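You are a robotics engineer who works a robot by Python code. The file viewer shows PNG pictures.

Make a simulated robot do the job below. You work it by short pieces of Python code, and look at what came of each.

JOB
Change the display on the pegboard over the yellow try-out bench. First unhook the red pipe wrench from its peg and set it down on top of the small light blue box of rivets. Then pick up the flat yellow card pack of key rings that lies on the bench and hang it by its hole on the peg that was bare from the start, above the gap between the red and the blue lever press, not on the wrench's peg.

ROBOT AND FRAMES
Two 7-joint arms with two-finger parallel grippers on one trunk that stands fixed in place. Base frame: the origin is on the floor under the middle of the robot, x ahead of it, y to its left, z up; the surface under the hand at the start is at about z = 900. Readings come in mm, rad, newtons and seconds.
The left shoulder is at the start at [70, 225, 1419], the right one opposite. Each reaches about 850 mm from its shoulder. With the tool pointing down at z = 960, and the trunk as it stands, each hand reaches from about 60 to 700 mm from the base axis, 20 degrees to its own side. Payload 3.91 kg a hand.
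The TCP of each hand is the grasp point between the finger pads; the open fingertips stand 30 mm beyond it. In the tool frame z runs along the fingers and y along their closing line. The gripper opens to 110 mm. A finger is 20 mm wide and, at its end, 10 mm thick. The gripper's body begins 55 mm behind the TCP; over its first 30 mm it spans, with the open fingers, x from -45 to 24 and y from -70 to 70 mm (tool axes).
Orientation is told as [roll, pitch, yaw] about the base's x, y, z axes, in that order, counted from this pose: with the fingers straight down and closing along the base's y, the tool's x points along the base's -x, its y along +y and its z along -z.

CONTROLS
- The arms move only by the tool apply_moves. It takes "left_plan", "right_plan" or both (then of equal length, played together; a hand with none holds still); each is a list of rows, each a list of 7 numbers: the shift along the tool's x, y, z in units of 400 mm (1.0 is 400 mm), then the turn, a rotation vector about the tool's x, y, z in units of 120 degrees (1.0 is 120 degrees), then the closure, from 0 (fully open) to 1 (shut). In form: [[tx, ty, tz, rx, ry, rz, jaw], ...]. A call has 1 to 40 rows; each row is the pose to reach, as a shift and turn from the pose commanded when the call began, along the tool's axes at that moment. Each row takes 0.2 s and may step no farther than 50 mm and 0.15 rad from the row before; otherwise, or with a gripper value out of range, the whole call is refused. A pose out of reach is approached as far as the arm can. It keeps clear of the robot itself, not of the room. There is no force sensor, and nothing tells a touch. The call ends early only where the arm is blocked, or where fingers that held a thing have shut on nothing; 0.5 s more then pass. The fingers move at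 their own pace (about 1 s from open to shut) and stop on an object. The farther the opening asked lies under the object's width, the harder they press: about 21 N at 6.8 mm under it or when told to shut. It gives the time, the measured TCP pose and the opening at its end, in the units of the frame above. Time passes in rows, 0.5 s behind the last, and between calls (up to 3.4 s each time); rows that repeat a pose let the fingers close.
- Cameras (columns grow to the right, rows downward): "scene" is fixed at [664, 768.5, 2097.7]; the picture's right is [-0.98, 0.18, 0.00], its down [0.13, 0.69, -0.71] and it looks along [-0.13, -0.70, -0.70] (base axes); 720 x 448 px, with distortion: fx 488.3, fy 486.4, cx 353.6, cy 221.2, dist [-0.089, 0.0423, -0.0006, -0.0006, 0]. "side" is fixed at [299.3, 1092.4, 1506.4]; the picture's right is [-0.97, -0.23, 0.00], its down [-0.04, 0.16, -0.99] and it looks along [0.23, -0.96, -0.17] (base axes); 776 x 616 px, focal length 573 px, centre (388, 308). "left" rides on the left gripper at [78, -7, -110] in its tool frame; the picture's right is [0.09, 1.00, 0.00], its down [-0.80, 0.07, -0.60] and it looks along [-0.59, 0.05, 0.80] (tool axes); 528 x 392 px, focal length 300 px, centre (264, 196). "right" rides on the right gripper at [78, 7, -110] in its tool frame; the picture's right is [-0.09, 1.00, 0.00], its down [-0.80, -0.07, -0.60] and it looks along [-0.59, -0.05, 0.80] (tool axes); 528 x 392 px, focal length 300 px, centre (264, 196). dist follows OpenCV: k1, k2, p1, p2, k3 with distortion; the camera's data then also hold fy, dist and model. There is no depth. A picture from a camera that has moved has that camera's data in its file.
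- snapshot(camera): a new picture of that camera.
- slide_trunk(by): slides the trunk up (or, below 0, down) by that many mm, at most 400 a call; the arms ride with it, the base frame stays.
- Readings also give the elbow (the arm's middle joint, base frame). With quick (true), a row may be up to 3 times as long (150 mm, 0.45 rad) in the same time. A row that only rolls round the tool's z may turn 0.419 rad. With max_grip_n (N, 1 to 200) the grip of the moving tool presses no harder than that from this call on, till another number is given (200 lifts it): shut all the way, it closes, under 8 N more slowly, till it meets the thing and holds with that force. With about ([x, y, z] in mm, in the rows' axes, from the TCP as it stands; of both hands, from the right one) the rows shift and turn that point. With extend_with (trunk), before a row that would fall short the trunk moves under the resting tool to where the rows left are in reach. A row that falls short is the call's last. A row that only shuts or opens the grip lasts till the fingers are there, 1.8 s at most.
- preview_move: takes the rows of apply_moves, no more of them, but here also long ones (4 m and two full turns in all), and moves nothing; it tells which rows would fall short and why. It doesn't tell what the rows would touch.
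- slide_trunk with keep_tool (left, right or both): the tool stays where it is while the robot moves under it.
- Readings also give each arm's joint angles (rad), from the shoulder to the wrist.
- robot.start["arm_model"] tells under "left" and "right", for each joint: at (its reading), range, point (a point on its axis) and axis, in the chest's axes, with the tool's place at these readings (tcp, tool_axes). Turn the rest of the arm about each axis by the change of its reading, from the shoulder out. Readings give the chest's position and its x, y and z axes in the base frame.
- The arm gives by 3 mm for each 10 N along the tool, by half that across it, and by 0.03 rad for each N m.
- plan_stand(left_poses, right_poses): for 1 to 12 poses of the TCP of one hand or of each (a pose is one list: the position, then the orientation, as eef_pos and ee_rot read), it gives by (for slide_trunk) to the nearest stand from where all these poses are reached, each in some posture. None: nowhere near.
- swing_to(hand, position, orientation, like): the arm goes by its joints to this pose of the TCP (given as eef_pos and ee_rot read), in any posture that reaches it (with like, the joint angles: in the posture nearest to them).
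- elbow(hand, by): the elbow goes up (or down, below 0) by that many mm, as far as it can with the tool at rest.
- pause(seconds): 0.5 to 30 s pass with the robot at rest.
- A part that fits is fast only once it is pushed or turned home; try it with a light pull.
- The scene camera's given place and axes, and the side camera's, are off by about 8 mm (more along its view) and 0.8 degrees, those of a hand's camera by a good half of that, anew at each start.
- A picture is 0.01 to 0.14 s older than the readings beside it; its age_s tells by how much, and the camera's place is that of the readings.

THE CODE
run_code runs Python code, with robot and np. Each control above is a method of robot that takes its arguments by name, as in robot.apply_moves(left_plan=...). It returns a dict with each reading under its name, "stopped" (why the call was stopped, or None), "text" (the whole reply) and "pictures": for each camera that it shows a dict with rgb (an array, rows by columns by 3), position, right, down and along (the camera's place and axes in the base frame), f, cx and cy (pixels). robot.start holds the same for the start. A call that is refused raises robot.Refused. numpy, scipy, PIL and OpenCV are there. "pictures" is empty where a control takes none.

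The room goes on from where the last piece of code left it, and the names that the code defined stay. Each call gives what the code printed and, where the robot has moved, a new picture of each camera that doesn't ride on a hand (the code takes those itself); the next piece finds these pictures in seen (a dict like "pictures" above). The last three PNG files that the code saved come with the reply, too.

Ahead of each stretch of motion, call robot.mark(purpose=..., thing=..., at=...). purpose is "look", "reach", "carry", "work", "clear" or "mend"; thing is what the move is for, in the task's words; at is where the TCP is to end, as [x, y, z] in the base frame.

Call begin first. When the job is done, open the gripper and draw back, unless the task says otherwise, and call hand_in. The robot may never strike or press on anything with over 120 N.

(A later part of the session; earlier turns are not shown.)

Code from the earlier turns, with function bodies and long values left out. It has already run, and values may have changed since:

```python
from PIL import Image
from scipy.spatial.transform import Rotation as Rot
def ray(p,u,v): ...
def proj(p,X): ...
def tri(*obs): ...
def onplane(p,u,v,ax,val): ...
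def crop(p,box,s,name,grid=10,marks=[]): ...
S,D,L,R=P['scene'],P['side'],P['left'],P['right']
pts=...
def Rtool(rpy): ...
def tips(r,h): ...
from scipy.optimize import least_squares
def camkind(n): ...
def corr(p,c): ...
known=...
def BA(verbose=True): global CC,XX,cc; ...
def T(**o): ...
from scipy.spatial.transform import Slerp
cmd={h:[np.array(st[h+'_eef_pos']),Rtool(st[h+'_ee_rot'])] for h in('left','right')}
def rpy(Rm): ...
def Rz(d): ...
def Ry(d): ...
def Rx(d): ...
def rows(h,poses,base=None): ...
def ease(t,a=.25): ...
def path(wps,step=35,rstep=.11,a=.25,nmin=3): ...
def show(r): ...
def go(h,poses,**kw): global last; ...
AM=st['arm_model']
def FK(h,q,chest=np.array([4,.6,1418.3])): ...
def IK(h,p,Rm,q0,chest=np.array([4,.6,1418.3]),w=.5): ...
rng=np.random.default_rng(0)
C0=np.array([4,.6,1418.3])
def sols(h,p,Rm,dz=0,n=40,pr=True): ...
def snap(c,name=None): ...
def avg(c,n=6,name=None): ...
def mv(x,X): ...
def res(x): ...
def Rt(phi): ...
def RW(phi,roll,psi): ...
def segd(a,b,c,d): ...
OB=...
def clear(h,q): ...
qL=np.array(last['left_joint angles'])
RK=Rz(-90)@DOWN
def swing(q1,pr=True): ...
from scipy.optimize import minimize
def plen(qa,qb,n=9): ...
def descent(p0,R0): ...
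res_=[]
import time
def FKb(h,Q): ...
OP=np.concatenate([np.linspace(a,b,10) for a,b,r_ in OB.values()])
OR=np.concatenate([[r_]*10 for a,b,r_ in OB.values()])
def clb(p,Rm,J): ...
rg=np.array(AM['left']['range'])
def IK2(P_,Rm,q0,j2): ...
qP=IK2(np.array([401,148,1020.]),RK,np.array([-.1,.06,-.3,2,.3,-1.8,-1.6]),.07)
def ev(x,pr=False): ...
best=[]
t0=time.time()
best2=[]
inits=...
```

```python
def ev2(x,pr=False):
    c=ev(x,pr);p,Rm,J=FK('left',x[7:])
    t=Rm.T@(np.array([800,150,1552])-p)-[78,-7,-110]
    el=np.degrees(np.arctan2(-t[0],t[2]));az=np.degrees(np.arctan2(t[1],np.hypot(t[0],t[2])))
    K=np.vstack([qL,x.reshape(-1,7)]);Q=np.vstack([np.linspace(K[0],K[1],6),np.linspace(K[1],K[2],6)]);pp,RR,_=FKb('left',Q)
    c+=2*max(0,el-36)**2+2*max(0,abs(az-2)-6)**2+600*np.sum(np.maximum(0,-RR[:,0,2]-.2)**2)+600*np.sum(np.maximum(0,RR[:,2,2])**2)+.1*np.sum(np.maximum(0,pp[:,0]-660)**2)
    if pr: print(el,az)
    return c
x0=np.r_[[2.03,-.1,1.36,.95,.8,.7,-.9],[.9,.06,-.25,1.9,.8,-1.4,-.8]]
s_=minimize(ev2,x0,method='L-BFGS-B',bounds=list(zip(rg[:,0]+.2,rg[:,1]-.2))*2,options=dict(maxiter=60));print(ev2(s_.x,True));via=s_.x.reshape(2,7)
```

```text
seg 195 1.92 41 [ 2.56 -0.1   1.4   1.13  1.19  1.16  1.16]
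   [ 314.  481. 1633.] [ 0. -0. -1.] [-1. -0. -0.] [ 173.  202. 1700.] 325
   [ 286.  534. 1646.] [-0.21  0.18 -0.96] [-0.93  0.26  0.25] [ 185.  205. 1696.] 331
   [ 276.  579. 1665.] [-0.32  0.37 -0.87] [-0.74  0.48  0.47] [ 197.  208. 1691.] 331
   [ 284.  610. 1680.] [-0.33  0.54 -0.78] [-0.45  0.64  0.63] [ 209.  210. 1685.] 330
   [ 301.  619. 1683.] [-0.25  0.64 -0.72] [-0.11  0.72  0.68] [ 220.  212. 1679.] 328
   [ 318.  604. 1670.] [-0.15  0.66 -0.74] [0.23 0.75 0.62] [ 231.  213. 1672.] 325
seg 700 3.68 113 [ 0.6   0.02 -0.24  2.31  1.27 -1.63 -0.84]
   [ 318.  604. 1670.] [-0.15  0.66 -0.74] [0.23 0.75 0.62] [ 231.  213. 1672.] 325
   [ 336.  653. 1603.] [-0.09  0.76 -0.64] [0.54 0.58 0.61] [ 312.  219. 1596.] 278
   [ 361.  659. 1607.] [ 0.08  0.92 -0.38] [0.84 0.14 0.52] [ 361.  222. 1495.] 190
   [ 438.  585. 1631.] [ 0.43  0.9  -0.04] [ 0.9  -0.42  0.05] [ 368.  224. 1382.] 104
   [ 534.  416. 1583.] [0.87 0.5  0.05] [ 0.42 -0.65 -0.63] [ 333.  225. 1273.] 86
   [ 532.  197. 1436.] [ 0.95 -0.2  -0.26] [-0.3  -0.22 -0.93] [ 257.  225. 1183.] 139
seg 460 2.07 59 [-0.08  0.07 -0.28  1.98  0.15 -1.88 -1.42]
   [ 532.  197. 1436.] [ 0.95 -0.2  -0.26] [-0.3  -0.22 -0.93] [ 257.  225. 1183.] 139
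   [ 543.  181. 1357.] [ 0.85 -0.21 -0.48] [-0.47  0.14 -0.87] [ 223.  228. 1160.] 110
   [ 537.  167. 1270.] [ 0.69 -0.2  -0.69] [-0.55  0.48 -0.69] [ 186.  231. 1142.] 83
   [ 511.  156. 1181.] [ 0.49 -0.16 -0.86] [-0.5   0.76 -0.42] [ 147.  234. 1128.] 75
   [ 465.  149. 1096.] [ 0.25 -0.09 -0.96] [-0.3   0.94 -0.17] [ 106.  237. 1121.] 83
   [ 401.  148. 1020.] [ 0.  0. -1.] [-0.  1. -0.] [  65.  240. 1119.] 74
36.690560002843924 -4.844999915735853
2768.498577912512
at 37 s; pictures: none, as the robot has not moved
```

```python
robot.mark(purpose='reach',thing='yellow card pack of key rings',at=[401,148,936])
via[1][1]=.05
for q in via:
    p_,Rm,_=FK('left',q);u,_,vt=np.linalg.svd(Rm);Rm=u@vt
    r=robot.swing_to(hand='left',position=p_.tolist(),orientation=rpy(Rm).tolist(),like=q.tolist());show(r);last=r
    cmd['left']=[p_,Rm]
    if r['stopped'] or np.abs(np.array(r['left_joint angles'])-q)[:4].max()>.3: print('differs');break
p=avg('left',name='L1');crop(p,(0,0,528,392),2,'a.png',50,marks=[proj(p,XX[k]) for k in('tip0','bend0','root0','tip1','root1')])
```

```text
{'stopped': None, 'time_s': 40.6, 'left_eef_pos': [317.7, 604.6, 1670.9], 'left_ee_rot': [-0.346, 0.666, -1.867], 'left_gripper_width': 110.1, 'left_joint angles': [2.571, -0.105, 1.389, 1.14, 1.189, 1.159, 1.15], 'left_elbow': [227.4, 212.8, 1673.7], 'right_eef_pos': [619.6, -268.7, 1201.8], 'right_ee_rot': [-0.001, 0.96, -2.705], 'right_gripper_width': 109.4, 'right_joint angles': [1.852, 1.23, -2.126, 1.841, -0.311, -0.117, -1.475], 'right_elbow': [186.6, -499.7, 1440.3], 'trunk travel left (down, up)': [-914.0, 26.0], 'chest position': [4.4, -0.8, 1418.2]}
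{'stopped': None, 'time_s': 50.5, 'left_eef_pos': [531.7, 205.5, 1435.5], 'left_ee_rot': [-0.757, -1.205, 0.607], 'left_gripper_width': 110.1, 'left_joint angles': [2.161, 1.337, -1.728, 2.363, -0.845, -0.572, 2.519], 'left_elbow': [147.4, 511.5, 1466.1], 'right_eef_pos': [619.5, -268.6, 1201.8], 'right_ee_rot': [-0.001, 0.96, -2.705], 'right_gripper_width': 109.4, 'right_joint angles': [1.852, 1.23, -2.128, 1.841, -0.311, -0.117, -1.475], 'right_elbow': [185.6, -503.4, 1439.5], 'trunk travel left (down, up)': [-914.0, 26.0], 'chest position': [4.2, -0.7, 1418.6]}
differs
at 50 s; pictures: scene, side, a.png
```

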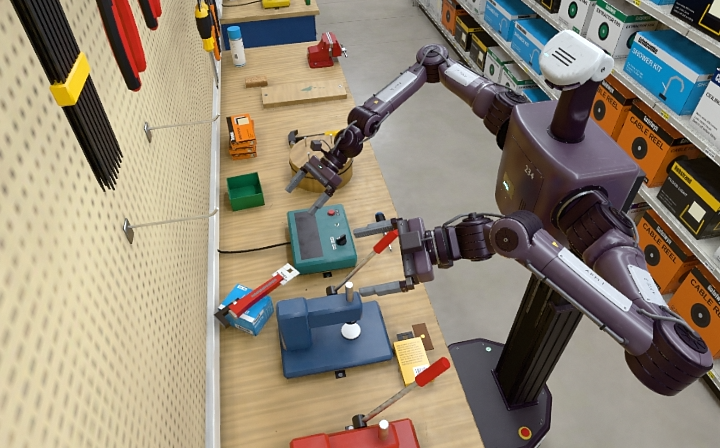

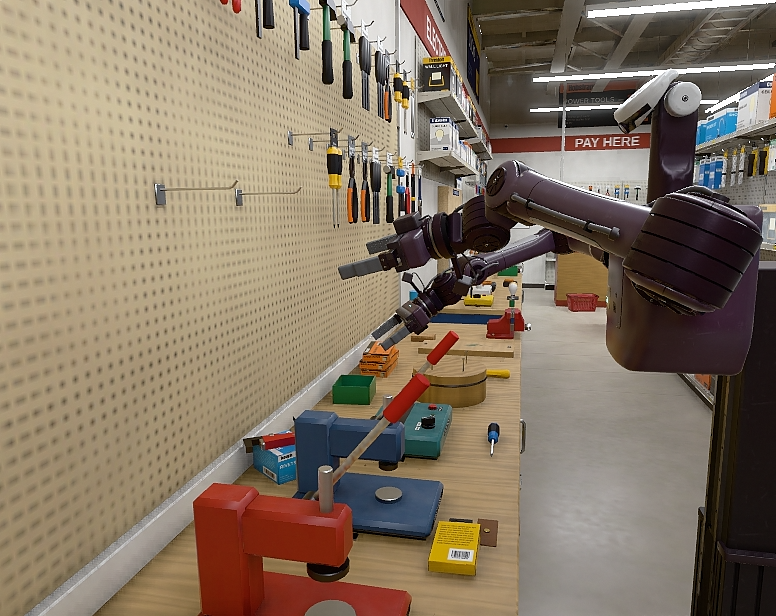

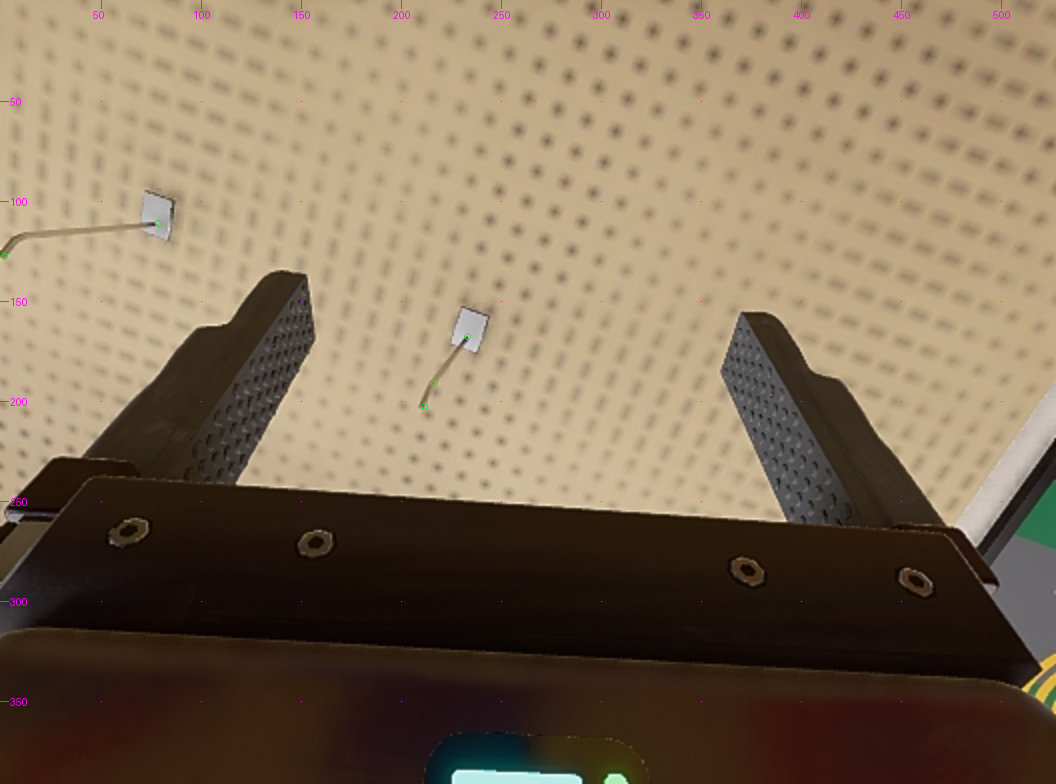

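```python
crop(p,(195,145,255,215),14,'a.png',5)
crop(p,(0,85,100,140),10,'b.png',10)
d=snap('side');df=np.abs(d['rgb'].astype(int)-D['rgb'].astype(int)).max(2);Image.fromarray(np.clip(df*3,0,255).astype(np.uint8)).save('c.png')
q=np.array(last['left_joint angles']);c=cmd['left']
for th in(0,):
    Rk=RK@Ry(th)
    ps=path([(c[0],c[1],0),([455,150,1230],Slerp([0,1],Rot.from_matrix([c[1],Rk]))(.7).as_matrix(),0),([401,148,1080],Rk,0)],step=42,rstep=.135,a=.2)+path([([401,148,1080],Rk,0),([401,148,936],Rk,0)])
    for p_,Rm,j in ps:
        q,e=IK('left',p_,Rm,q);print(p_.round(),q.round(2),round(e,1),FK('left',q)[2][3].round(),clear('left',q))
    print(robot.preview_move(left_plan=rows('left',ps))['text'])
for th in(0,-10,10):
    Rk=RK@Ry(th);print(th,Rk[:,2].round(2))
    for j2 in(.25,.35,.45,.55,.65):
        q=IK2(np.array([401,148,913])-23*Rk[:,2],Rk,np.array([1.6,.4,-2.3,1.7,-.7,0,1.2]),j2);print(q.round(2),FK('left',q)[2][3].round(),clear('left',q))
```

```text
[ 532.  204. 1434.] [ 2.15  1.33 -1.74  2.35 -0.83 -0.56  2.49] 0.0 [ 149.  511. 1467.] (139, 'bar', 'redlev')
[ 530.  201. 1430.] [ 2.15  1.33 -1.74  2.34 -0.84 -0.52  2.46] 0.0 [ 148.  511. 1467.] (139, 'bar', 'redlev')
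[ 527.  196. 1422.] [ 2.15  1.33 -1.74  2.34 -0.84 -0.45  2.4 ] 0.0 [ 148.  511. 1467.] (136, 'cam', 'redlev')
[ 522.  189. 1410.] [ 2.15  1.33 -1.74  2.33 -0.86 -0.36  2.31] 0.0 [ 148.  511. 1467.] (129, 'cam', 'redlev')
[ 516.  181. 1394.] [ 2.15  1.31 -1.75  2.31 -0.88 -0.28  2.23] 0.0 [ 151.  510. 1468.] (121, 'cam', 'redlev')
[ 510.  175. 1377.] [ 2.15  1.3  -1.76  2.3  -0.9  -0.2   2.14] 0.0 [ 156.  508. 1470.] (113, 'cam', 'redlev')
[ 502.  169. 1358.] [ 2.14  1.27 -1.78  2.29 -0.92 -0.13  2.05] 0.0 [ 162.  506. 1473.] (105, 'cam', 'redlev')
[ 495.  163. 1337.] [ 2.13  1.24 -1.8   2.27 -0.95 -0.07  1.97] 0.0 [ 170.  503. 1476.] (97, 'cam', 'redlev')
[ 486.  159. 1315.] [ 2.11  1.21 -1.82  2.25 -0.98 -0.03  1.89] 0.0 [ 179.  498. 1479.] (89, 'cam', 'redlev')
[ 478.  155. 1292.] [ 2.1   1.16 -1.85  2.23 -1.01  0.01  1.81] 0.0 [ 191.  492. 1483.] (80, 'cam', 'redlev')
[ 469.  152. 1268.] [ 2.08  1.11 -1.87  2.21 -1.03  0.04  1.73] 0.0 [ 204.  485. 1487.] (73, 'cam', 'redlev')
[ 460.  151. 1244.] [ 2.05  1.06 -1.91  2.19 -1.06  0.07  1.65] 0.0 [ 218.  476. 1490.] (66, 'cam', 'redlev')
[ 451.  150. 1218.] [ 2.03  0.99 -1.94  2.17 -1.08  0.08  1.57] 0.0 [ 234.  466. 1492.] (61, 'cam', 'redlev')
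[ 440.  149. 1188.] [ 1.99  0.92 -1.98  2.14 -1.1   0.08  1.5 ] 0.0 [ 252.  453. 1492.] (59, 'cam', 'redlev')
[ 428.  149. 1156.] [ 1.94  0.84 -2.03  2.11 -1.11  0.06  1.44] 0.0 [ 271.  437. 1489.] (64, 'cam', 'redlev')
[ 416.  148. 1123.] [ 1.89  0.76 -2.07  2.07 -1.11  0.04  1.38] 0.0 [ 290.  419. 1482.] (75, 'cam', 'redlev')
[ 408.  148. 1099.] [ 1.85  0.7  -2.1   2.04 -1.12  0.02  1.34] 0.0 [ 304.  404. 1476.] (85, 'cam', 'redlev')
[ 403.  148. 1085.] [ 1.82  0.66 -2.12  2.02 -1.12  0.01  1.32] 0.0 [ 313.  394. 1471.] (88, 'f1', 'bluearm')
[ 401.  148. 1080.] [ 1.81  0.64 -2.13  2.01 -1.12  0.01  1.32] 0.0 [ 315.  391. 1469.] (89, 'f1', 'bluearm')
[ 401.  148. 1069.] [ 1.79  0.63 -2.14  2.   -1.1  -0.01  1.31] 0.0 [ 318.  389. 1464.] (89, 'bar', 'bluearm')
[ 401.  148. 1040.] [ 1.73  0.61 -2.17  1.95 -1.05 -0.06  1.28] 0.0 [ 324.  383. 1448.] (78, 'bar', 'bluearm')
[ 401.  148. 1008.] [ 1.66  0.58 -2.2   1.89 -0.99 -0.1   1.25] 0.0 [ 330.  376. 1430.] (63, 'fore', 'redlev')
[401. 148. 976.] [ 1.58  0.55 -2.23  1.82 -0.93 -0.13  1.22] 0.0 [ 334.  368. 1411.] (49, 'fore', 'redlev')
[401. 148. 947.] [ 1.52  0.52 -2.25  1.75 -0.88 -0.15  1.19] 0.0 [ 338.  359. 1393.] (39, 'fore', 'redlev')
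[401. 148. 936.] [ 1.5   0.5  -2.26  1.72 -0.86 -0.16  1.18] 0.0 [ 338.  356. 1387.] (36, 'fore', 'redlev')
every row is in reach
0 [ 0.  0. -1.]
[ 1.68  0.3  -2.57  1.75 -0.61 -0.03  1.37] [ 359.  304. 1436.] (73, 'fore', 'redlev')
[ 1.65  0.35 -2.51  1.74 -0.66 -0.06  1.33] [ 356.  317. 1427.] (64, 'fore', 'redlev')
[ 1.56  0.45 -2.36  1.73 -0.79 -0.12  1.23] [ 346.  343. 1403.] (45, 'fore', 'redlev')
[ 1.42  0.55 -2.15  1.71 -0.93 -0.2   1.13] [ 330.  367. 1370.] (30, 'fore', 'redlev')
[ 1.16  0.65 -1.78  1.67 -1.14 -0.37  0.97] [ 298.  391. 1315.] (28, 'fore', 'redlev')
-10 [ 0.   -0.17 -0.98]
[ 1.67  0.46 -2.57  1.77 -0.47 -0.01  1.22] [ 344.  348. 1430.] (38, 'fore', 'redlev')
[ 1.67  0.47 -2.57  1.77 -0.46 -0.01  1.21] [ 343.  350. 1430.] (37, 'fore', 'redlev')
[ 1.67  0.47 -2.57  1.77 -0.46 -0.01  1.2 ] [ 342.  352. 1429.] (35, 'fore', 'redlev')
[ 1.61  0.55 -2.46  1.77 -0.55 -0.04  1.14] [ 333.  371. 1414.] (27, 'fore', 'redlev')
[ 1.49  0.65 -2.27  1.75 -0.69 -0.1   1.03] [ 316.  394. 1386.] (20, 'fore', 'redlev')
10 [-0.    0.17 -0.98]
[ 1.58  0.25 -2.41  1.67 -0.91 -0.09  1.4 ] [ 364.  286. 1408.] (57, 'w', 'bluelev')
[ 1.47  0.35 -2.24  1.64 -1.05 -0.18  1.3 ] [ 355.  313. 1379.] (55, 'fore', 'redlev')
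[ 1.3   0.45 -1.98  1.61 -1.21 -0.33  1.19] [ 336.  339. 1337.] (33, 'fore', 'redlev')
[ 0.97  0.52 -1.52  1.55 -1.45 -0.6   1.03] [ 294.  356. 1268.] (49, 'fore', 'redlev')
[ 0.97  0.53 -1.52  1.56 -1.45 -0.6   1.03] [ 293.  358. 1269.] (49, 'fore', 'redlev')
at 50 s; pictures: scene, side, a.png, b.png, c.png
```

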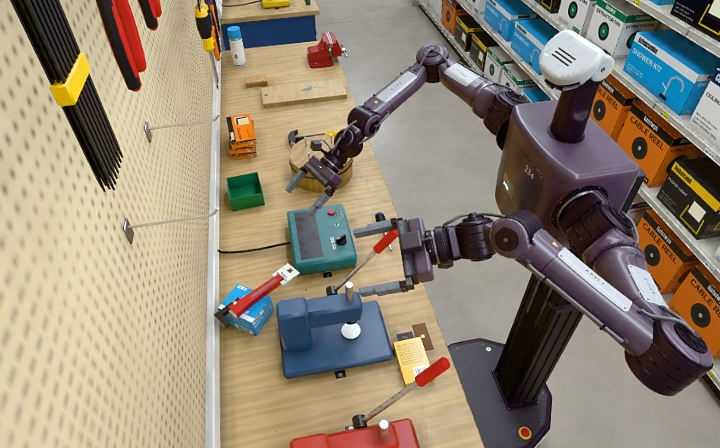

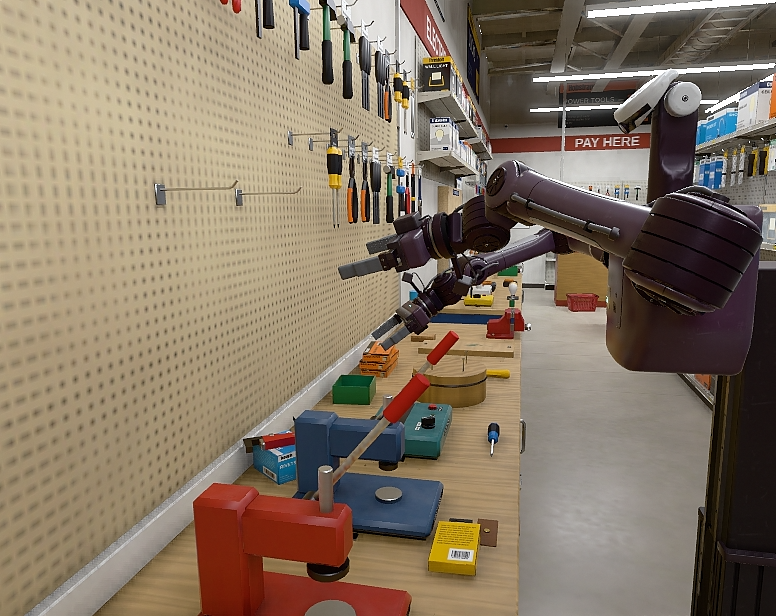

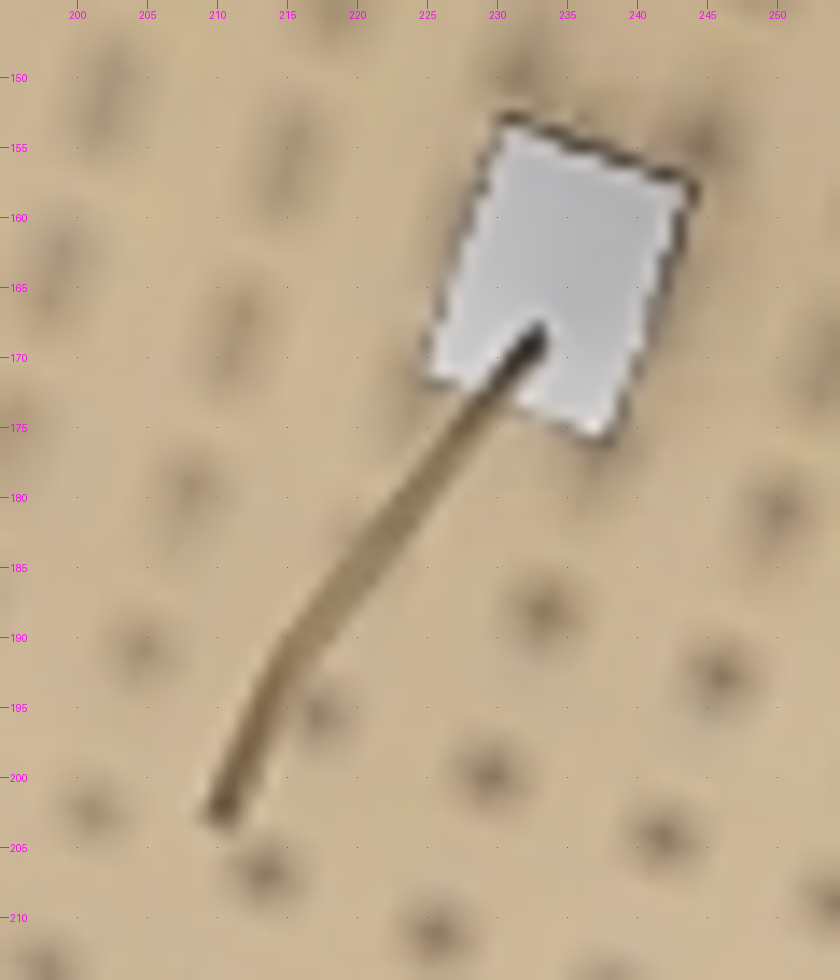

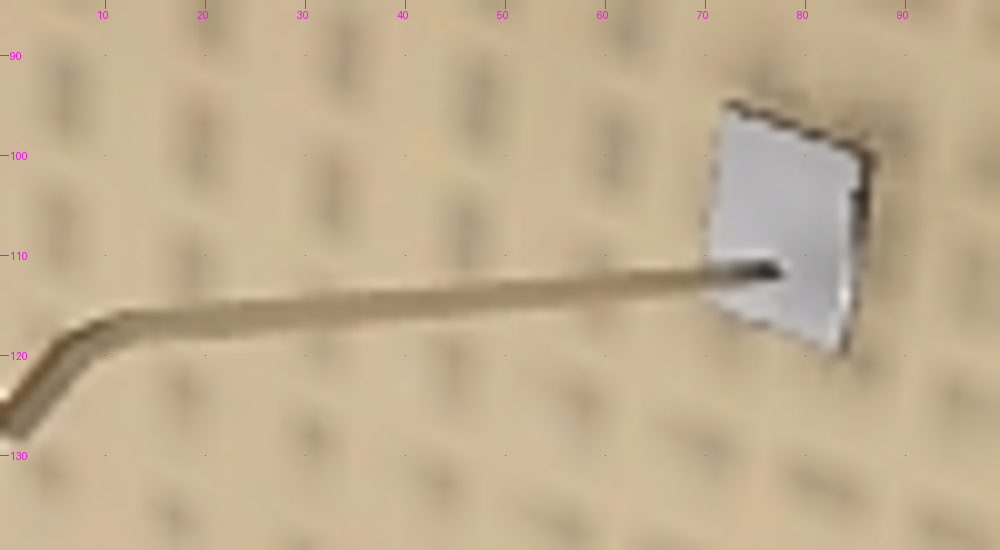

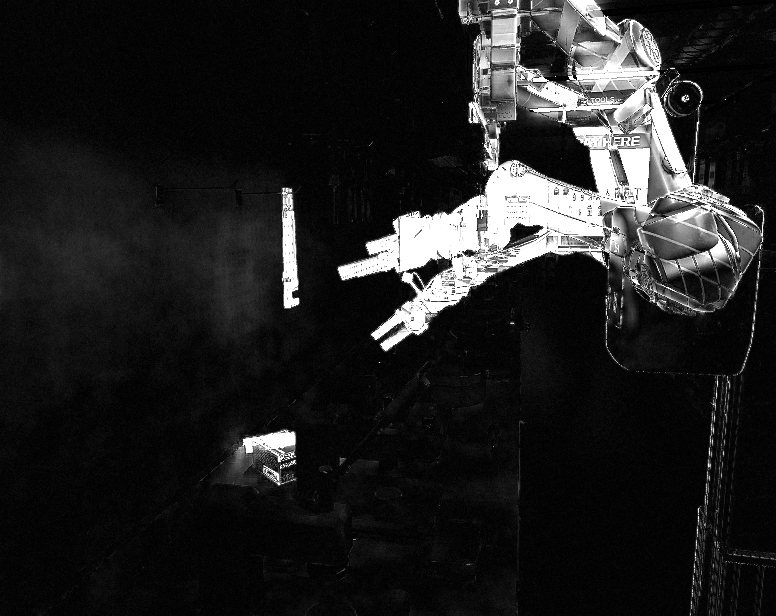

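```python
pts['tip0']['L1']=(210.3,202.6);pts['bend0']['L1']=(215.2,191.3);pts['root0']['L1']=(232.8,168.5);pts['root1']['L1']=(77,111.5);pts['tip1']['L1']=(0.7,126.8);pts['bend1']['L1']=(8.8,117.3)
BA(['tip0','bend0','root0','tip1','bend1','root1','pA','pB','pC','pD'])
c=cmd['left'];preK=np.array([401,150,1050.])
ps=path([(c[0],c[1],0),([452,150,1230],Slerp([0,1],Rot.from_matrix([c[1],RK]))(.7).as_matrix(),0),(preK,RK,0)],step=40,rstep=.135,a=.2)
pr=robot.preview_move(left_plan=rows('left',ps))['text'];print(len(ps),pr)
if pr.startswith('every'):
    robot.mark(purpose='reach',thing='yellow card pack of key rings',at=[401,150,936])
    r=go('left',ps)
    print(clear('left',np.array(r['left_joint angles'])))
    p=avg('left',name='L2');crop(p,(0,0,528,392),2,'a.png',50,marks=[proj(p,XX[k]) for k in('pA','pB','pC','pD','riv')])
```

```text
S [ -0.6  -0.7 -12.8] [ 0.2  -0.35  1.11]
D [0.  1.5 6.4] [0.15 0.38 0.75]
L [ 1.2 -1.6 -1. ] [-0.01 -0.1  -0.41]
R [ 0.4 -0.3 -7.6] [-0.06  0.42  0.65]
pA [440.2  80.  920.4] [1.2 1.6 2.6] {'S': 0.4, 'D': 0.5, 'L0': 0.3, 'R0': 0.2}
pB [362.8  79.2 922.5] [1.1 1.7 2.6] {'S': 0.4, 'D': 0.2, 'L0': 0.1, 'R0': 0.5}
pC [362.1 209.3 924.3] [1.1 1.8 2.6] {'D': 0.2, 'L0': 0.6, 'R0': 0.3}
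pD [439.7 209.6 920.8] [1.2 1.7 2.6] {'D': 0.2, 'L0': 0.3, 'R0': 0.2}
tip0 [ 785.7  149.9 1560.3] [1.6 1.2 1. ] {'S': 0.1, 'D': 0.1, 'L1': 0.1}
bend0 [ 800.2  149.7 1547.6] [1.8 1.4 1. ] {'S': 0.8, 'D': 0.6, 'L1': 0.2}
root0 [ 937.9  149.1 1548.1] [1.7 1.2 1. ] {'S': 0.4, 'D': 0.5, 'R1': 0.0, 'L1': 0.1}
tip1 [ 785.4 -149.4 1560.9] [1.7 1.2 0.9] {'S': 0.6, 'D': 0.2, 'R1': 0.3, 'L1': 0.5}
bend1 [ 798.2 -149.6 1548.1] [1.7 1.1 0.9] {'S': 0.7, 'D': 0.2, 'R1': 0.2, 'L1': 0.4}
root1 [ 937.4 -149.8 1548.1] [1.9 1.6 1.1] {'S': 0.1, 'D': 0.2, 'L1': 0.2}
[('S', [0.1, 0.4]), ('S', [-0.1, -0.4]), ('S', [0.1, -0.0]), ('S', [0.3, -0.1]), ('D', [-0.0, -0.1]), ('D', [-0.2, 0.4]), ('D', [-1.0, 0.2]), ('D', [0.2, 0.0])]
19 every row is in reach
{'stopped': None, 'time_s': 54.8, 'left_eef_pos': [399.8, 149.8, 1051.0], 'left_ee_rot': [0.001, 0.0, -1.568], 'left_gripper_width': 110.1, 'left_joint angles': [1.752, 0.641, -2.154, 1.993, -1.077, -0.058, 1.299], 'left_elbow': [318.1, 389.7, 1452.5], 'right_eef_pos': [619.6, -269.3, 1201.7], 'right_ee_rot': [-0.003, 0.96, -2.705], 'right_gripper_width': 109.4, 'right_joint angles': [1.852, 1.232, -2.128, 1.845, -0.311, -0.117, -1.477], 'right_elbow': [186.6, -503.7, 1440.2], "left joints allow a turn about the tool's z of": [4.363, -1.745], 'trunk travel left (down, up)': [-914.0, 26.0], 'chest position': [6.2, -1.6, 1418.4]}
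(86, 'fore', 'redlev')
at 55 s; pictures: scene, side, a.png
```

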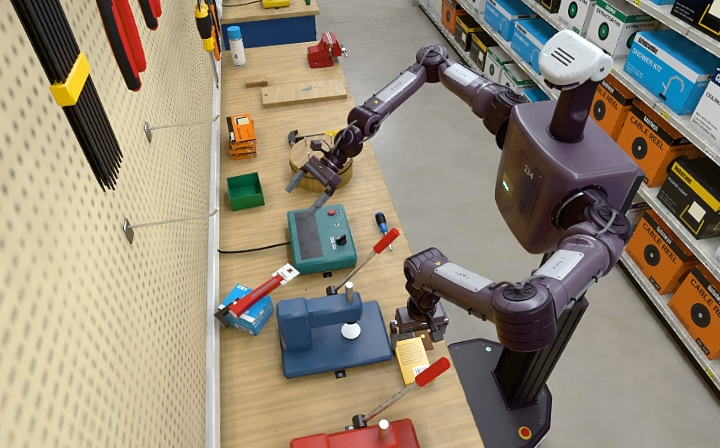

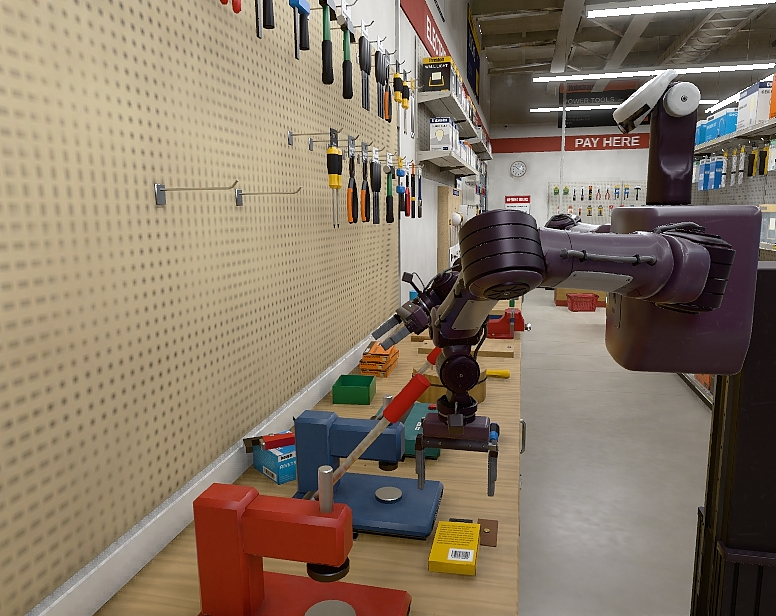

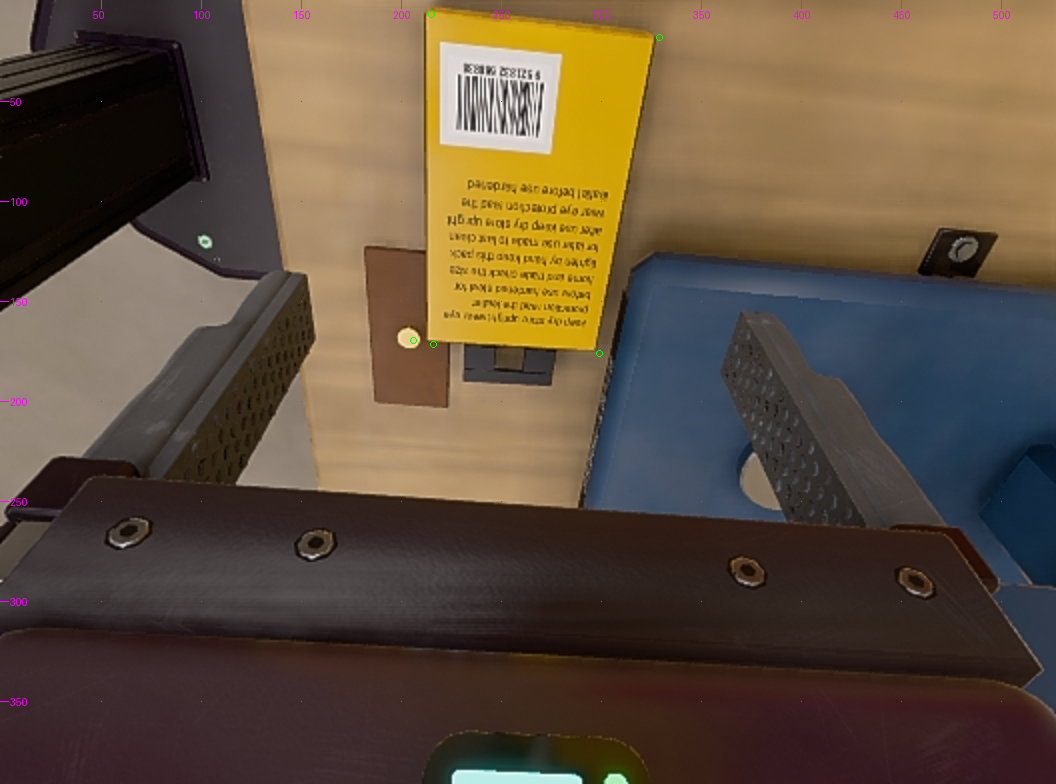

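```python
crop(p,(195,150,315,210),10,'a.png',10)
crop(p,(200,0,340,40),9,'b.png',10)
crop(p,(125,120,385,200),5,'c.png',10)
```

```text
at 55 s; pictures: a.png, b.png, c.png
```

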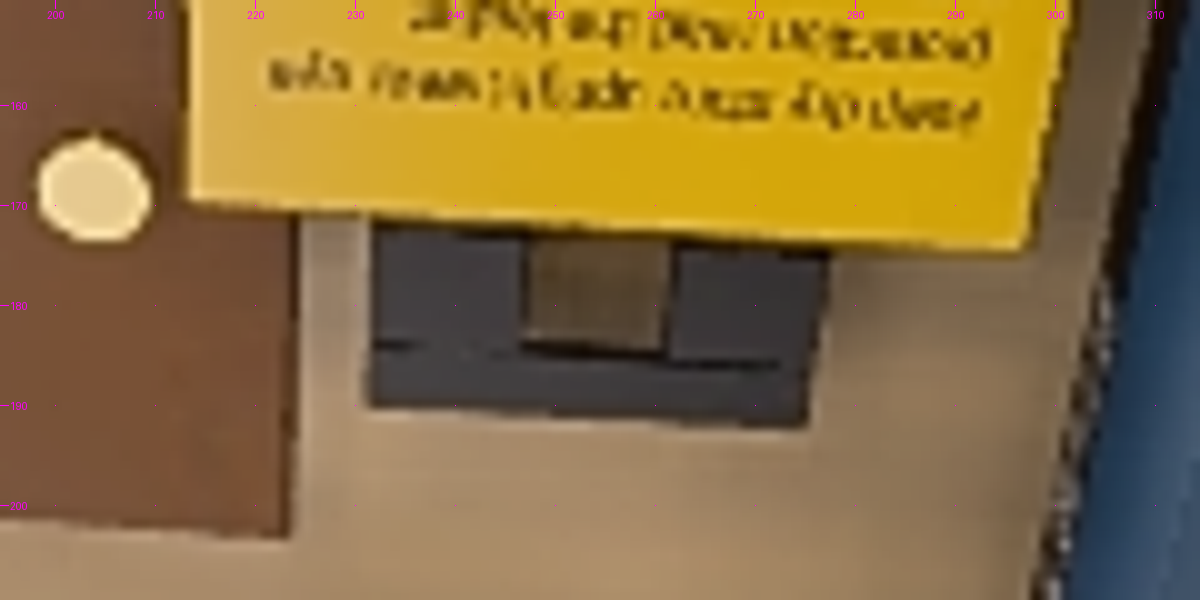

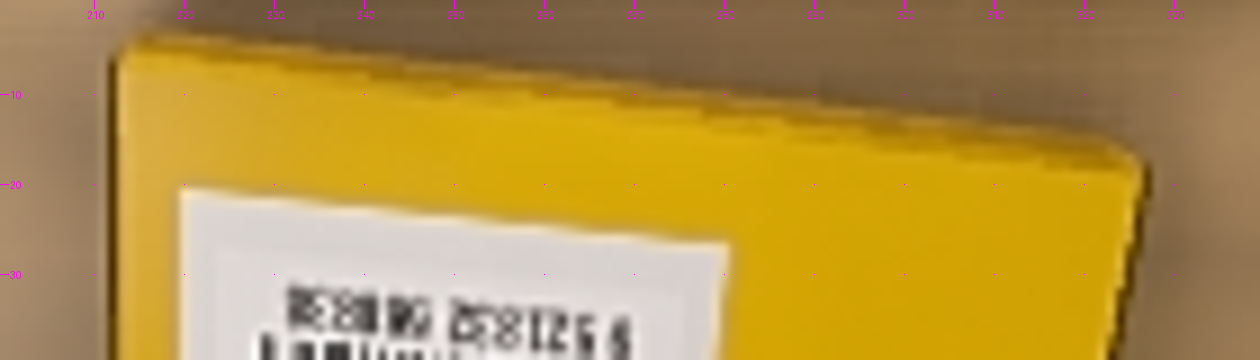

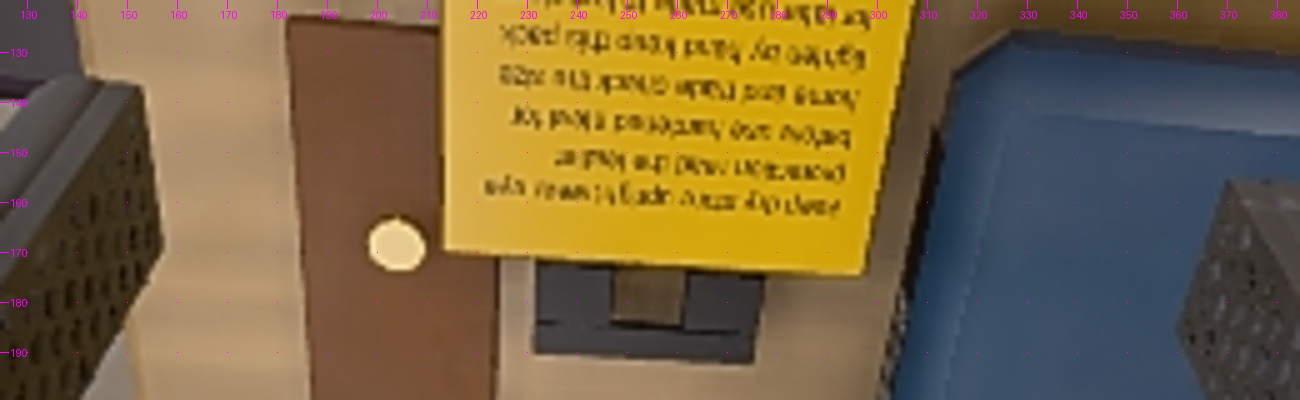

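```python
pts['pA']['L2']=(297,174.5);pts['pB']['L2']=(213.3,169.5);pts['pC']['L2']=(212.5,5.8);pts['pD']['L2']=(326.5,19);pts['riv']['L2']=(203.8,168.3)
pts['T1']=dict(S=(396,333.5),D=(448.5,517.7),L0=(89.8,45.3),R0=(322.5,38.8),L2=(275.2,192.2))
pts['T2']=dict(S=(411.3,331),D=(472,519.3),L0=(85.3,25.4),R0=(322.8,18.6),L2=(231.2,190))
Rl=Rtool(last['left_ee_rot']);pl=np.array(last['left_eef_pos'])
for t,uv in[((10,-55,30),(152.5,136.5)),((-10,-55,30),(157,168)),((10,55,30),(370.3,155.5)),((-10,55,30),(360,185.5))]: known.append(('L2',pl+Rl@t,uv))
BA(['tip0','bend0','root0','pA','pB','pC','pD','T1','T2','riv'])
p=cc['L2'];zt=(XX['T1'][2]+XX['T2'][2])/2
for uv in[(246.8,184.8),(261.2,185.6),(247.2,172.6),(261.7,173.5)]: print('hole',onplane(p,*uv,2,zt))
for uv in[(327,125.5),(315,134.5),(380,130)]: print('base',onplane(p,*uv,2,903),onplane(p,*uv,2,922))
print('strip',T(L2=(186,201.5),L0=(70.7,.6),S=(424.4,322.5),D=(497.5,519.8)),T(L2=(182,122.8),L0=(109.2,4.6),S=(433,348.5),D=(495.8,546)))
```

```text
S [ -3.8  -1.  -15.6] [ 0.15 -0.19  1.  ]
D [-0.5  4.1  1.5] [0.22 0.4  0.6 ]
L [ 1.5 -0.8  0.9] [ 0.25 -0.04 -0.46]
R [ 0.9  0.5 -5.8] [0.14 0.39 0.56]
pA [438.9  80.3 917.5] [0.6 1.1 1.9] {'S': 0.4, 'D': 0.4, 'L0': 0.3, 'R0': 0.3, 'L2': 0.2}
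pB [360.8  79.8 920.2] [0.6 1.3 2.1] {'S': 0.6, 'D': 0.4, 'L0': 0.4, 'R0': 0.5, 'L2': 0.5}
pC [360.5 208.9 921.2] [0.5 0.6 1.8] {'D': 0.1, 'L0': 0.8, 'R0': 0.3, 'L2': 0.1}
pD [438.8 208.4 916.8] [0.6 0.7 1.9] {'D': 0.3, 'L0': 0.1, 'R0': 0.9, 'L2': 0.2}
riv [348.9  69.9 903.6] [0.6 1.1 1.9] {'S': 0.1, 'D': 0.0, 'L0': 0.1, 'R0': 0.4, 'L2': 0.3}
tip0 [ 787.7  150.2 1559.6] [1.2 0.8 0.8] {'S': 0.1, 'D': 0.1, 'L1': 0.0}
bend0 [ 802.1  150.1 1546.8] [1.4 0.9 0.8] {'S': 0.7, 'D': 0.5, 'L1': 0.2}
root0 [ 940.1  149.6 1546.8] [1.3 0.9 0.8] {'S': 0.6, 'D': 0.8, 'R1': 0.1, 'L1': 0.1}
T1 [421.7  52.5 910. ] [0.6 1.2 1.9] {'S': 0.4, 'D': 0.8, 'L0': 0.3, 'R0': 0.3, 'L2': 0.2}
T2 [377.3  52.5 911.9] [0.6 1.2 1.8] {'S': 0.2, 'D': 0.1, 'L0': 0.2, 'R0': 0.2, 'L2': 0.2}
[('S', [-0.0, 0.3]), ('S', [-0.5, -0.9]), ('S', [0.4, 0.2]), ('S', [0.6, 0.1]), ('D', [-0.3, 0.1]), ('D', [-0.5, 0.6]), ('D', [-1.1, 0.5]), ('D', [0.1, 0.4]), ('L2', [0.0, -1.0]), ('L2', [0.3, 1.9]), ('L2', [-0.7, -1.2]), ('L2', [-1.3, 0.8])]
hole [392.2  59.6 911. ]
hole [406.6  60.1 911. ]
hole [391.7  73.9 911. ]
hole [405.8  74.3 911. ]
base [460.  125.6 903. ] [455.1 133.3 922. ]
base [451.  115.9 903. ] [446.8 124.3 922. ]
base [508.8 126.  903. ] [500.2 133.7 922. ]
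strip (array([329.5,  27.1, 902.9]), [1.1, 0.3, 0.6, 0.4]) (array([329.7, 113.8, 899.2]), [0.4, 0.2, 0.7, 0.6])
at 55 s; pictures: none, as the robot has not moved
```

```python
RK2=Ry(2.3)@RK;GK=np.array([400.8,148,935.]);c=cmd['left']
ps=path([(c[0],c[1],0),(GK,RK2,.1)],step=28,a=.35)
robot.mark(purpose='reach',thing='yellow card pack of key rings',at=GK.tolist())
r=go('left',ps);print(clear('left',np.array(r['left_joint angles'])))
if not r['stopped'] and abs(r['left_eef_pos'][2]-935)<4:
    r=go('left',[(GK,RK2,1)]);gk=r
p=avg('left',name='L3');crop(p,(0,0,528,392),2,'a.png',50,marks=[proj(p,XX[k]) for k in('pA','pB','pC','pD','riv')])
p=avg('side');crop(p,(390,470,540,590),7,'b.png',20)
```

```text
{'stopped': None, 'time_s': 57.3, 'left_eef_pos': [400.7, 148.6, 935.4], 'left_ee_rot': [-0.037, 0.004, -1.569], 'left_gripper_width': 98.3, 'left_joint angles': [1.45, 0.534, -2.182, 1.702, -0.93, -0.155, 1.141], 'left_elbow': [333.0, 360.9, 1374.1], 'right_eef_pos': [619.6, -269.5, 1201.5], 'right_ee_rot': [-0.003, 0.96, -2.705], 'right_gripper_width': 109.4, 'right_joint angles': [1.852, 1.232, -2.128, 1.845, -0.311, -0.117, -1.477], 'right_elbow': [186.6, -503.7, 1440.2], "left joints allow a turn about the tool's z of": [4.363, -2.094], 'trunk travel left (down, up)': [-914.0, 26.0], 'chest position': [6.3, -1.8, 1418.5]}
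(31, 'fore', 'redlev')
{'stopped': None, 'time_s': 58.6, 'left_eef_pos': [401.2, 148.5, 935.6], 'left_ee_rot': [-0.039, -0.004, -1.57], 'left_gripper_width': 79.7, 'left_joint angles': [1.449, 0.536, -2.178, 1.696, -0.929, -0.148, 1.134], 'left_elbow': [334.1, 365.4, 1375.8], 'right_eef_pos': [619.6, -269.1, 1201.7], 'right_ee_rot': [-0.003, 0.96, -2.705], 'right_gripper_width': 109.4, 'right_joint angles': [1.852, 1.232, -2.128, 1.843, -0.311, -0.117, -1.477], 'right_elbow': [186.6, -503.7, 1440.2], "left joints allow a turn about the tool's z of": [4.363, -2.094], 'trunk travel left (down, up)': [-914.0, 26.0], 'chest position': [6.1, -1.4, 1418.5]}
at 59 s; pictures: scene, side, a.png, b.png
```

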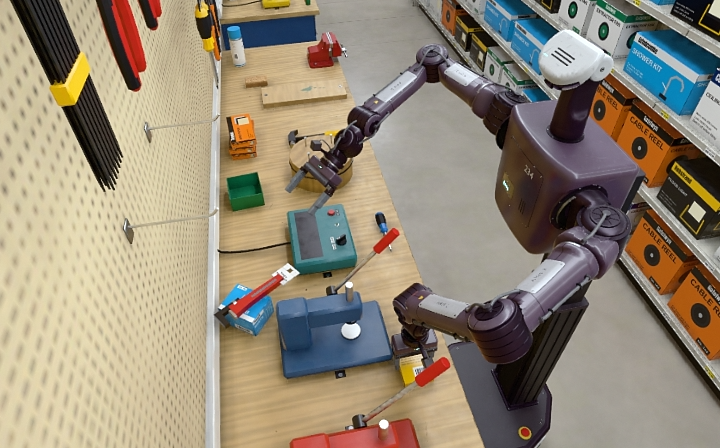

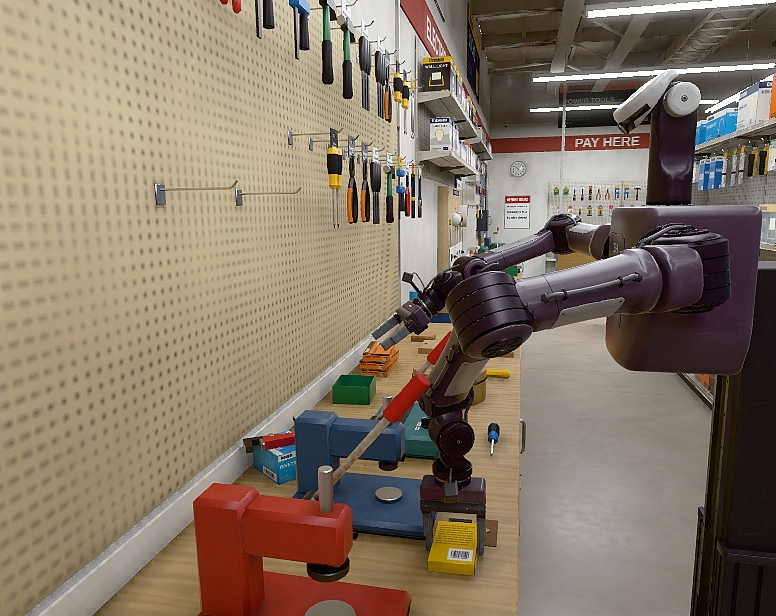

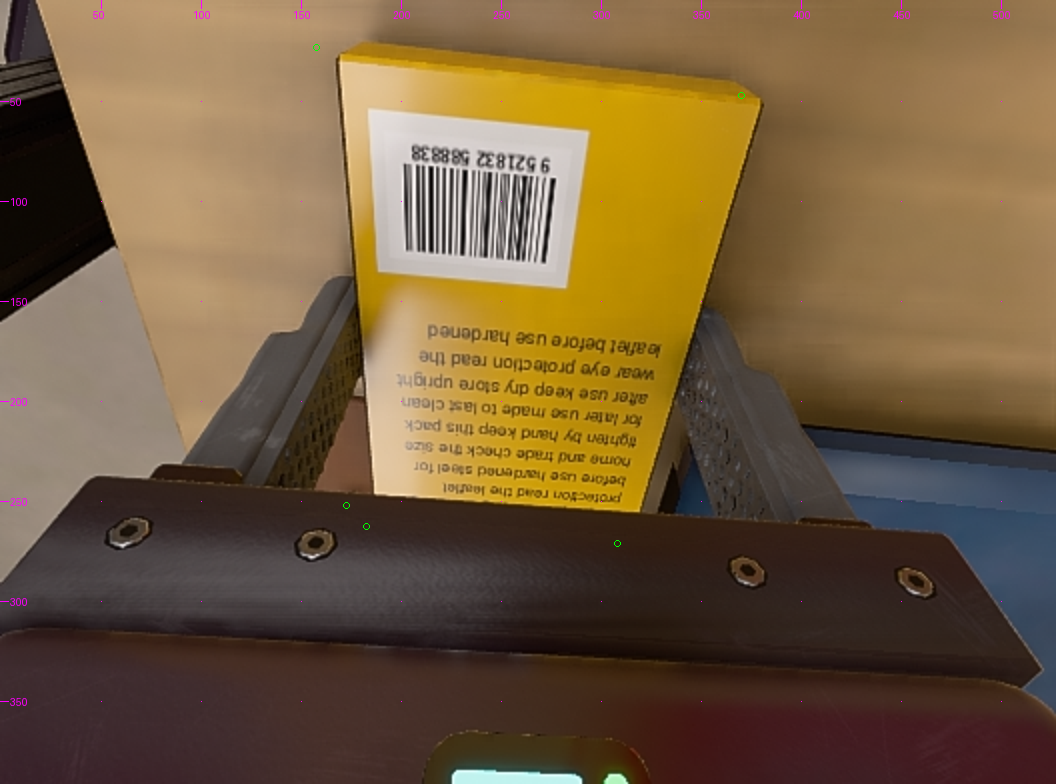

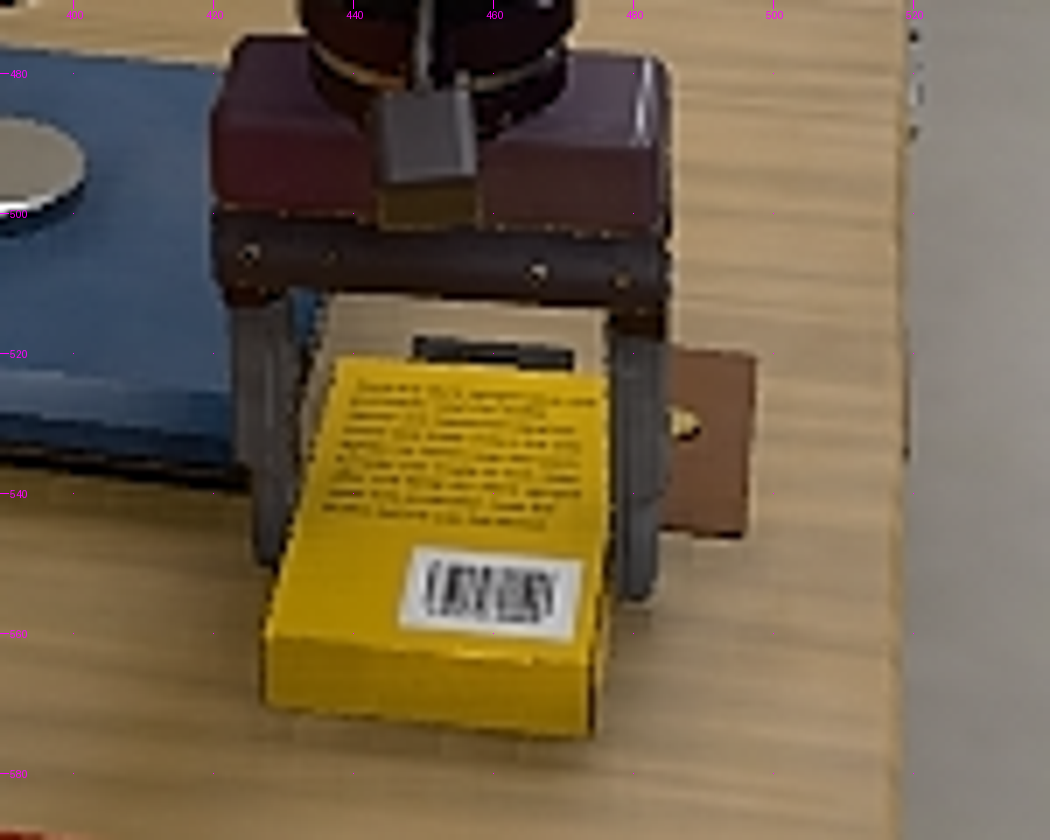

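```python
def intool(p,r,h,uv,zt):
    Rm=Rtool(r[h+'_ee_rot']);t=np.array(r[h+'_eef_pos']);o,d=ray(p,*uv);o=Rm.T@(o-t);d=Rm.T@d
    return (o+d*(zt-o[2])/d[2]).round(1)
for z in(14,16,18): print([intool(cc['L3'],gk,'left',uv,z) for uv in[(169.5,27.5),(380.5,51)]])
HT=np.array([-81.5,0,25.5]);RH=Rt(0)
Hpre=np.array([762,150,1561.]);Tpre=Hpre-RH@HT;c=cmd['left']
sl=Slerp([0,1],Rot.from_matrix([RK,RH]))
ps=path([(c[0],c[1],1),([402,149,1040],RK,1),([470,150,1230],sl(.3).as_matrix(),1),([620,150,1420],sl(.78).as_matrix(),1),(Tpre,RH,1)],step=40,rstep=.13,a=.2)
q=np.array(last['left_joint angles']);cl=[]
for p_,Rm,j in ps:
    q,e=IK('left',p_,Rm,q);cl.append(clear('left',q)[0])
pk=[min(np.min(np.linalg.norm(OP-(p_+Rm@t),axis=1)-OR) for t in[(-97,22,25),(-97,-22,25),(-70,40,34),(-70,-40,34),(62,40,34),(62,-40,34)]) for p_,Rm,j in ps]
print(cl,np.round(pk),q.round(2))
pr=robot.preview_move(left_plan=rows('left',ps+path([(Tpre,RH,1),(Tpre+[110,0,-18],RH,1)])))['text'];print(len(ps),pr)
if pr.startswith('every') and min(pk)>30:
    robot.mark(purpose='carry',thing='yellow card pack of key rings',at=Tpre.tolist())
    r=go('left',ps)
    p=avg('left',name='L4');crop(p,(0,0,528,392),2,'a.png',50)
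    Hn=np.array(r['left_eef_pos'])+Rtool(r['left_ee_rot'])@HT;print(Hn)
    p=avg('side',name='D5');crop(p,(215,160,295,230),13,'b.png',5,marks=[proj(p,Hn)])
    p=avg('scene',name='S5');crop(p,(195,175,275,245),13,'c.png',5,marks=[proj(p,Hn)])
```

```text
[array([ 59.8, -35.5,  14. ]), array([59.5, 41.4, 14. ])]
[array([ 59.5, -36. ,  16. ]), array([59.2, 42.2, 16. ])]
[array([ 59.3, -36.6,  18. ]), array([58.9, 42.9, 18. ])]
[31, 34, 41, 52, 71, 86, 78, 65, 58, 59, 63, 70, 78, 88, 99, 112, 128, 147, 143, 118, 100, 89, 84, 82] [152. 142. 127. 107.  85.  61.  52.  60.  48.  52.  68.  93. 124. 157.
 166. 179. 148. 119.  91.  65.  47.  37.  34.  34.] [ 1.88  0.72 -1.75  1.61 -0.29 -0.84  1.92]
24 every row is in reach
{'stopped': None, 'time_s': 64.4, 'left_eef_pos': [737.7, 149.8, 1480.4], 'left_ee_rot': [0.866, -1.564, -0.87], 'left_gripper_width': 79.7, 'left_joint angles': [1.878, 0.738, -1.726, 1.634, -0.302, -0.84, 1.911], 'left_elbow': [295.9, 412.8, 1487.3], 'right_eef_pos': [618.3, -270.3, 1200.1], 'right_ee_rot': [-0.003, 0.96, -2.705], 'right_gripper_width': 109.4, 'right_joint angles': [1.852, 1.236, -2.128, 1.847, -0.311, -0.117, -1.478], 'right_elbow': [183.9, -504.8, 1437.3], "left joints allow a turn about the tool's z of": [5.76, -3.316], 'trunk travel left (down, up)': [-914.0, 26.0], 'chest position': [7.1, -0.7, 1419.1]}
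[ 763.55671705  149.27493288 1561.78583715]
at 64 s; pictures: scene, side, a.png, b.png, c.png
```

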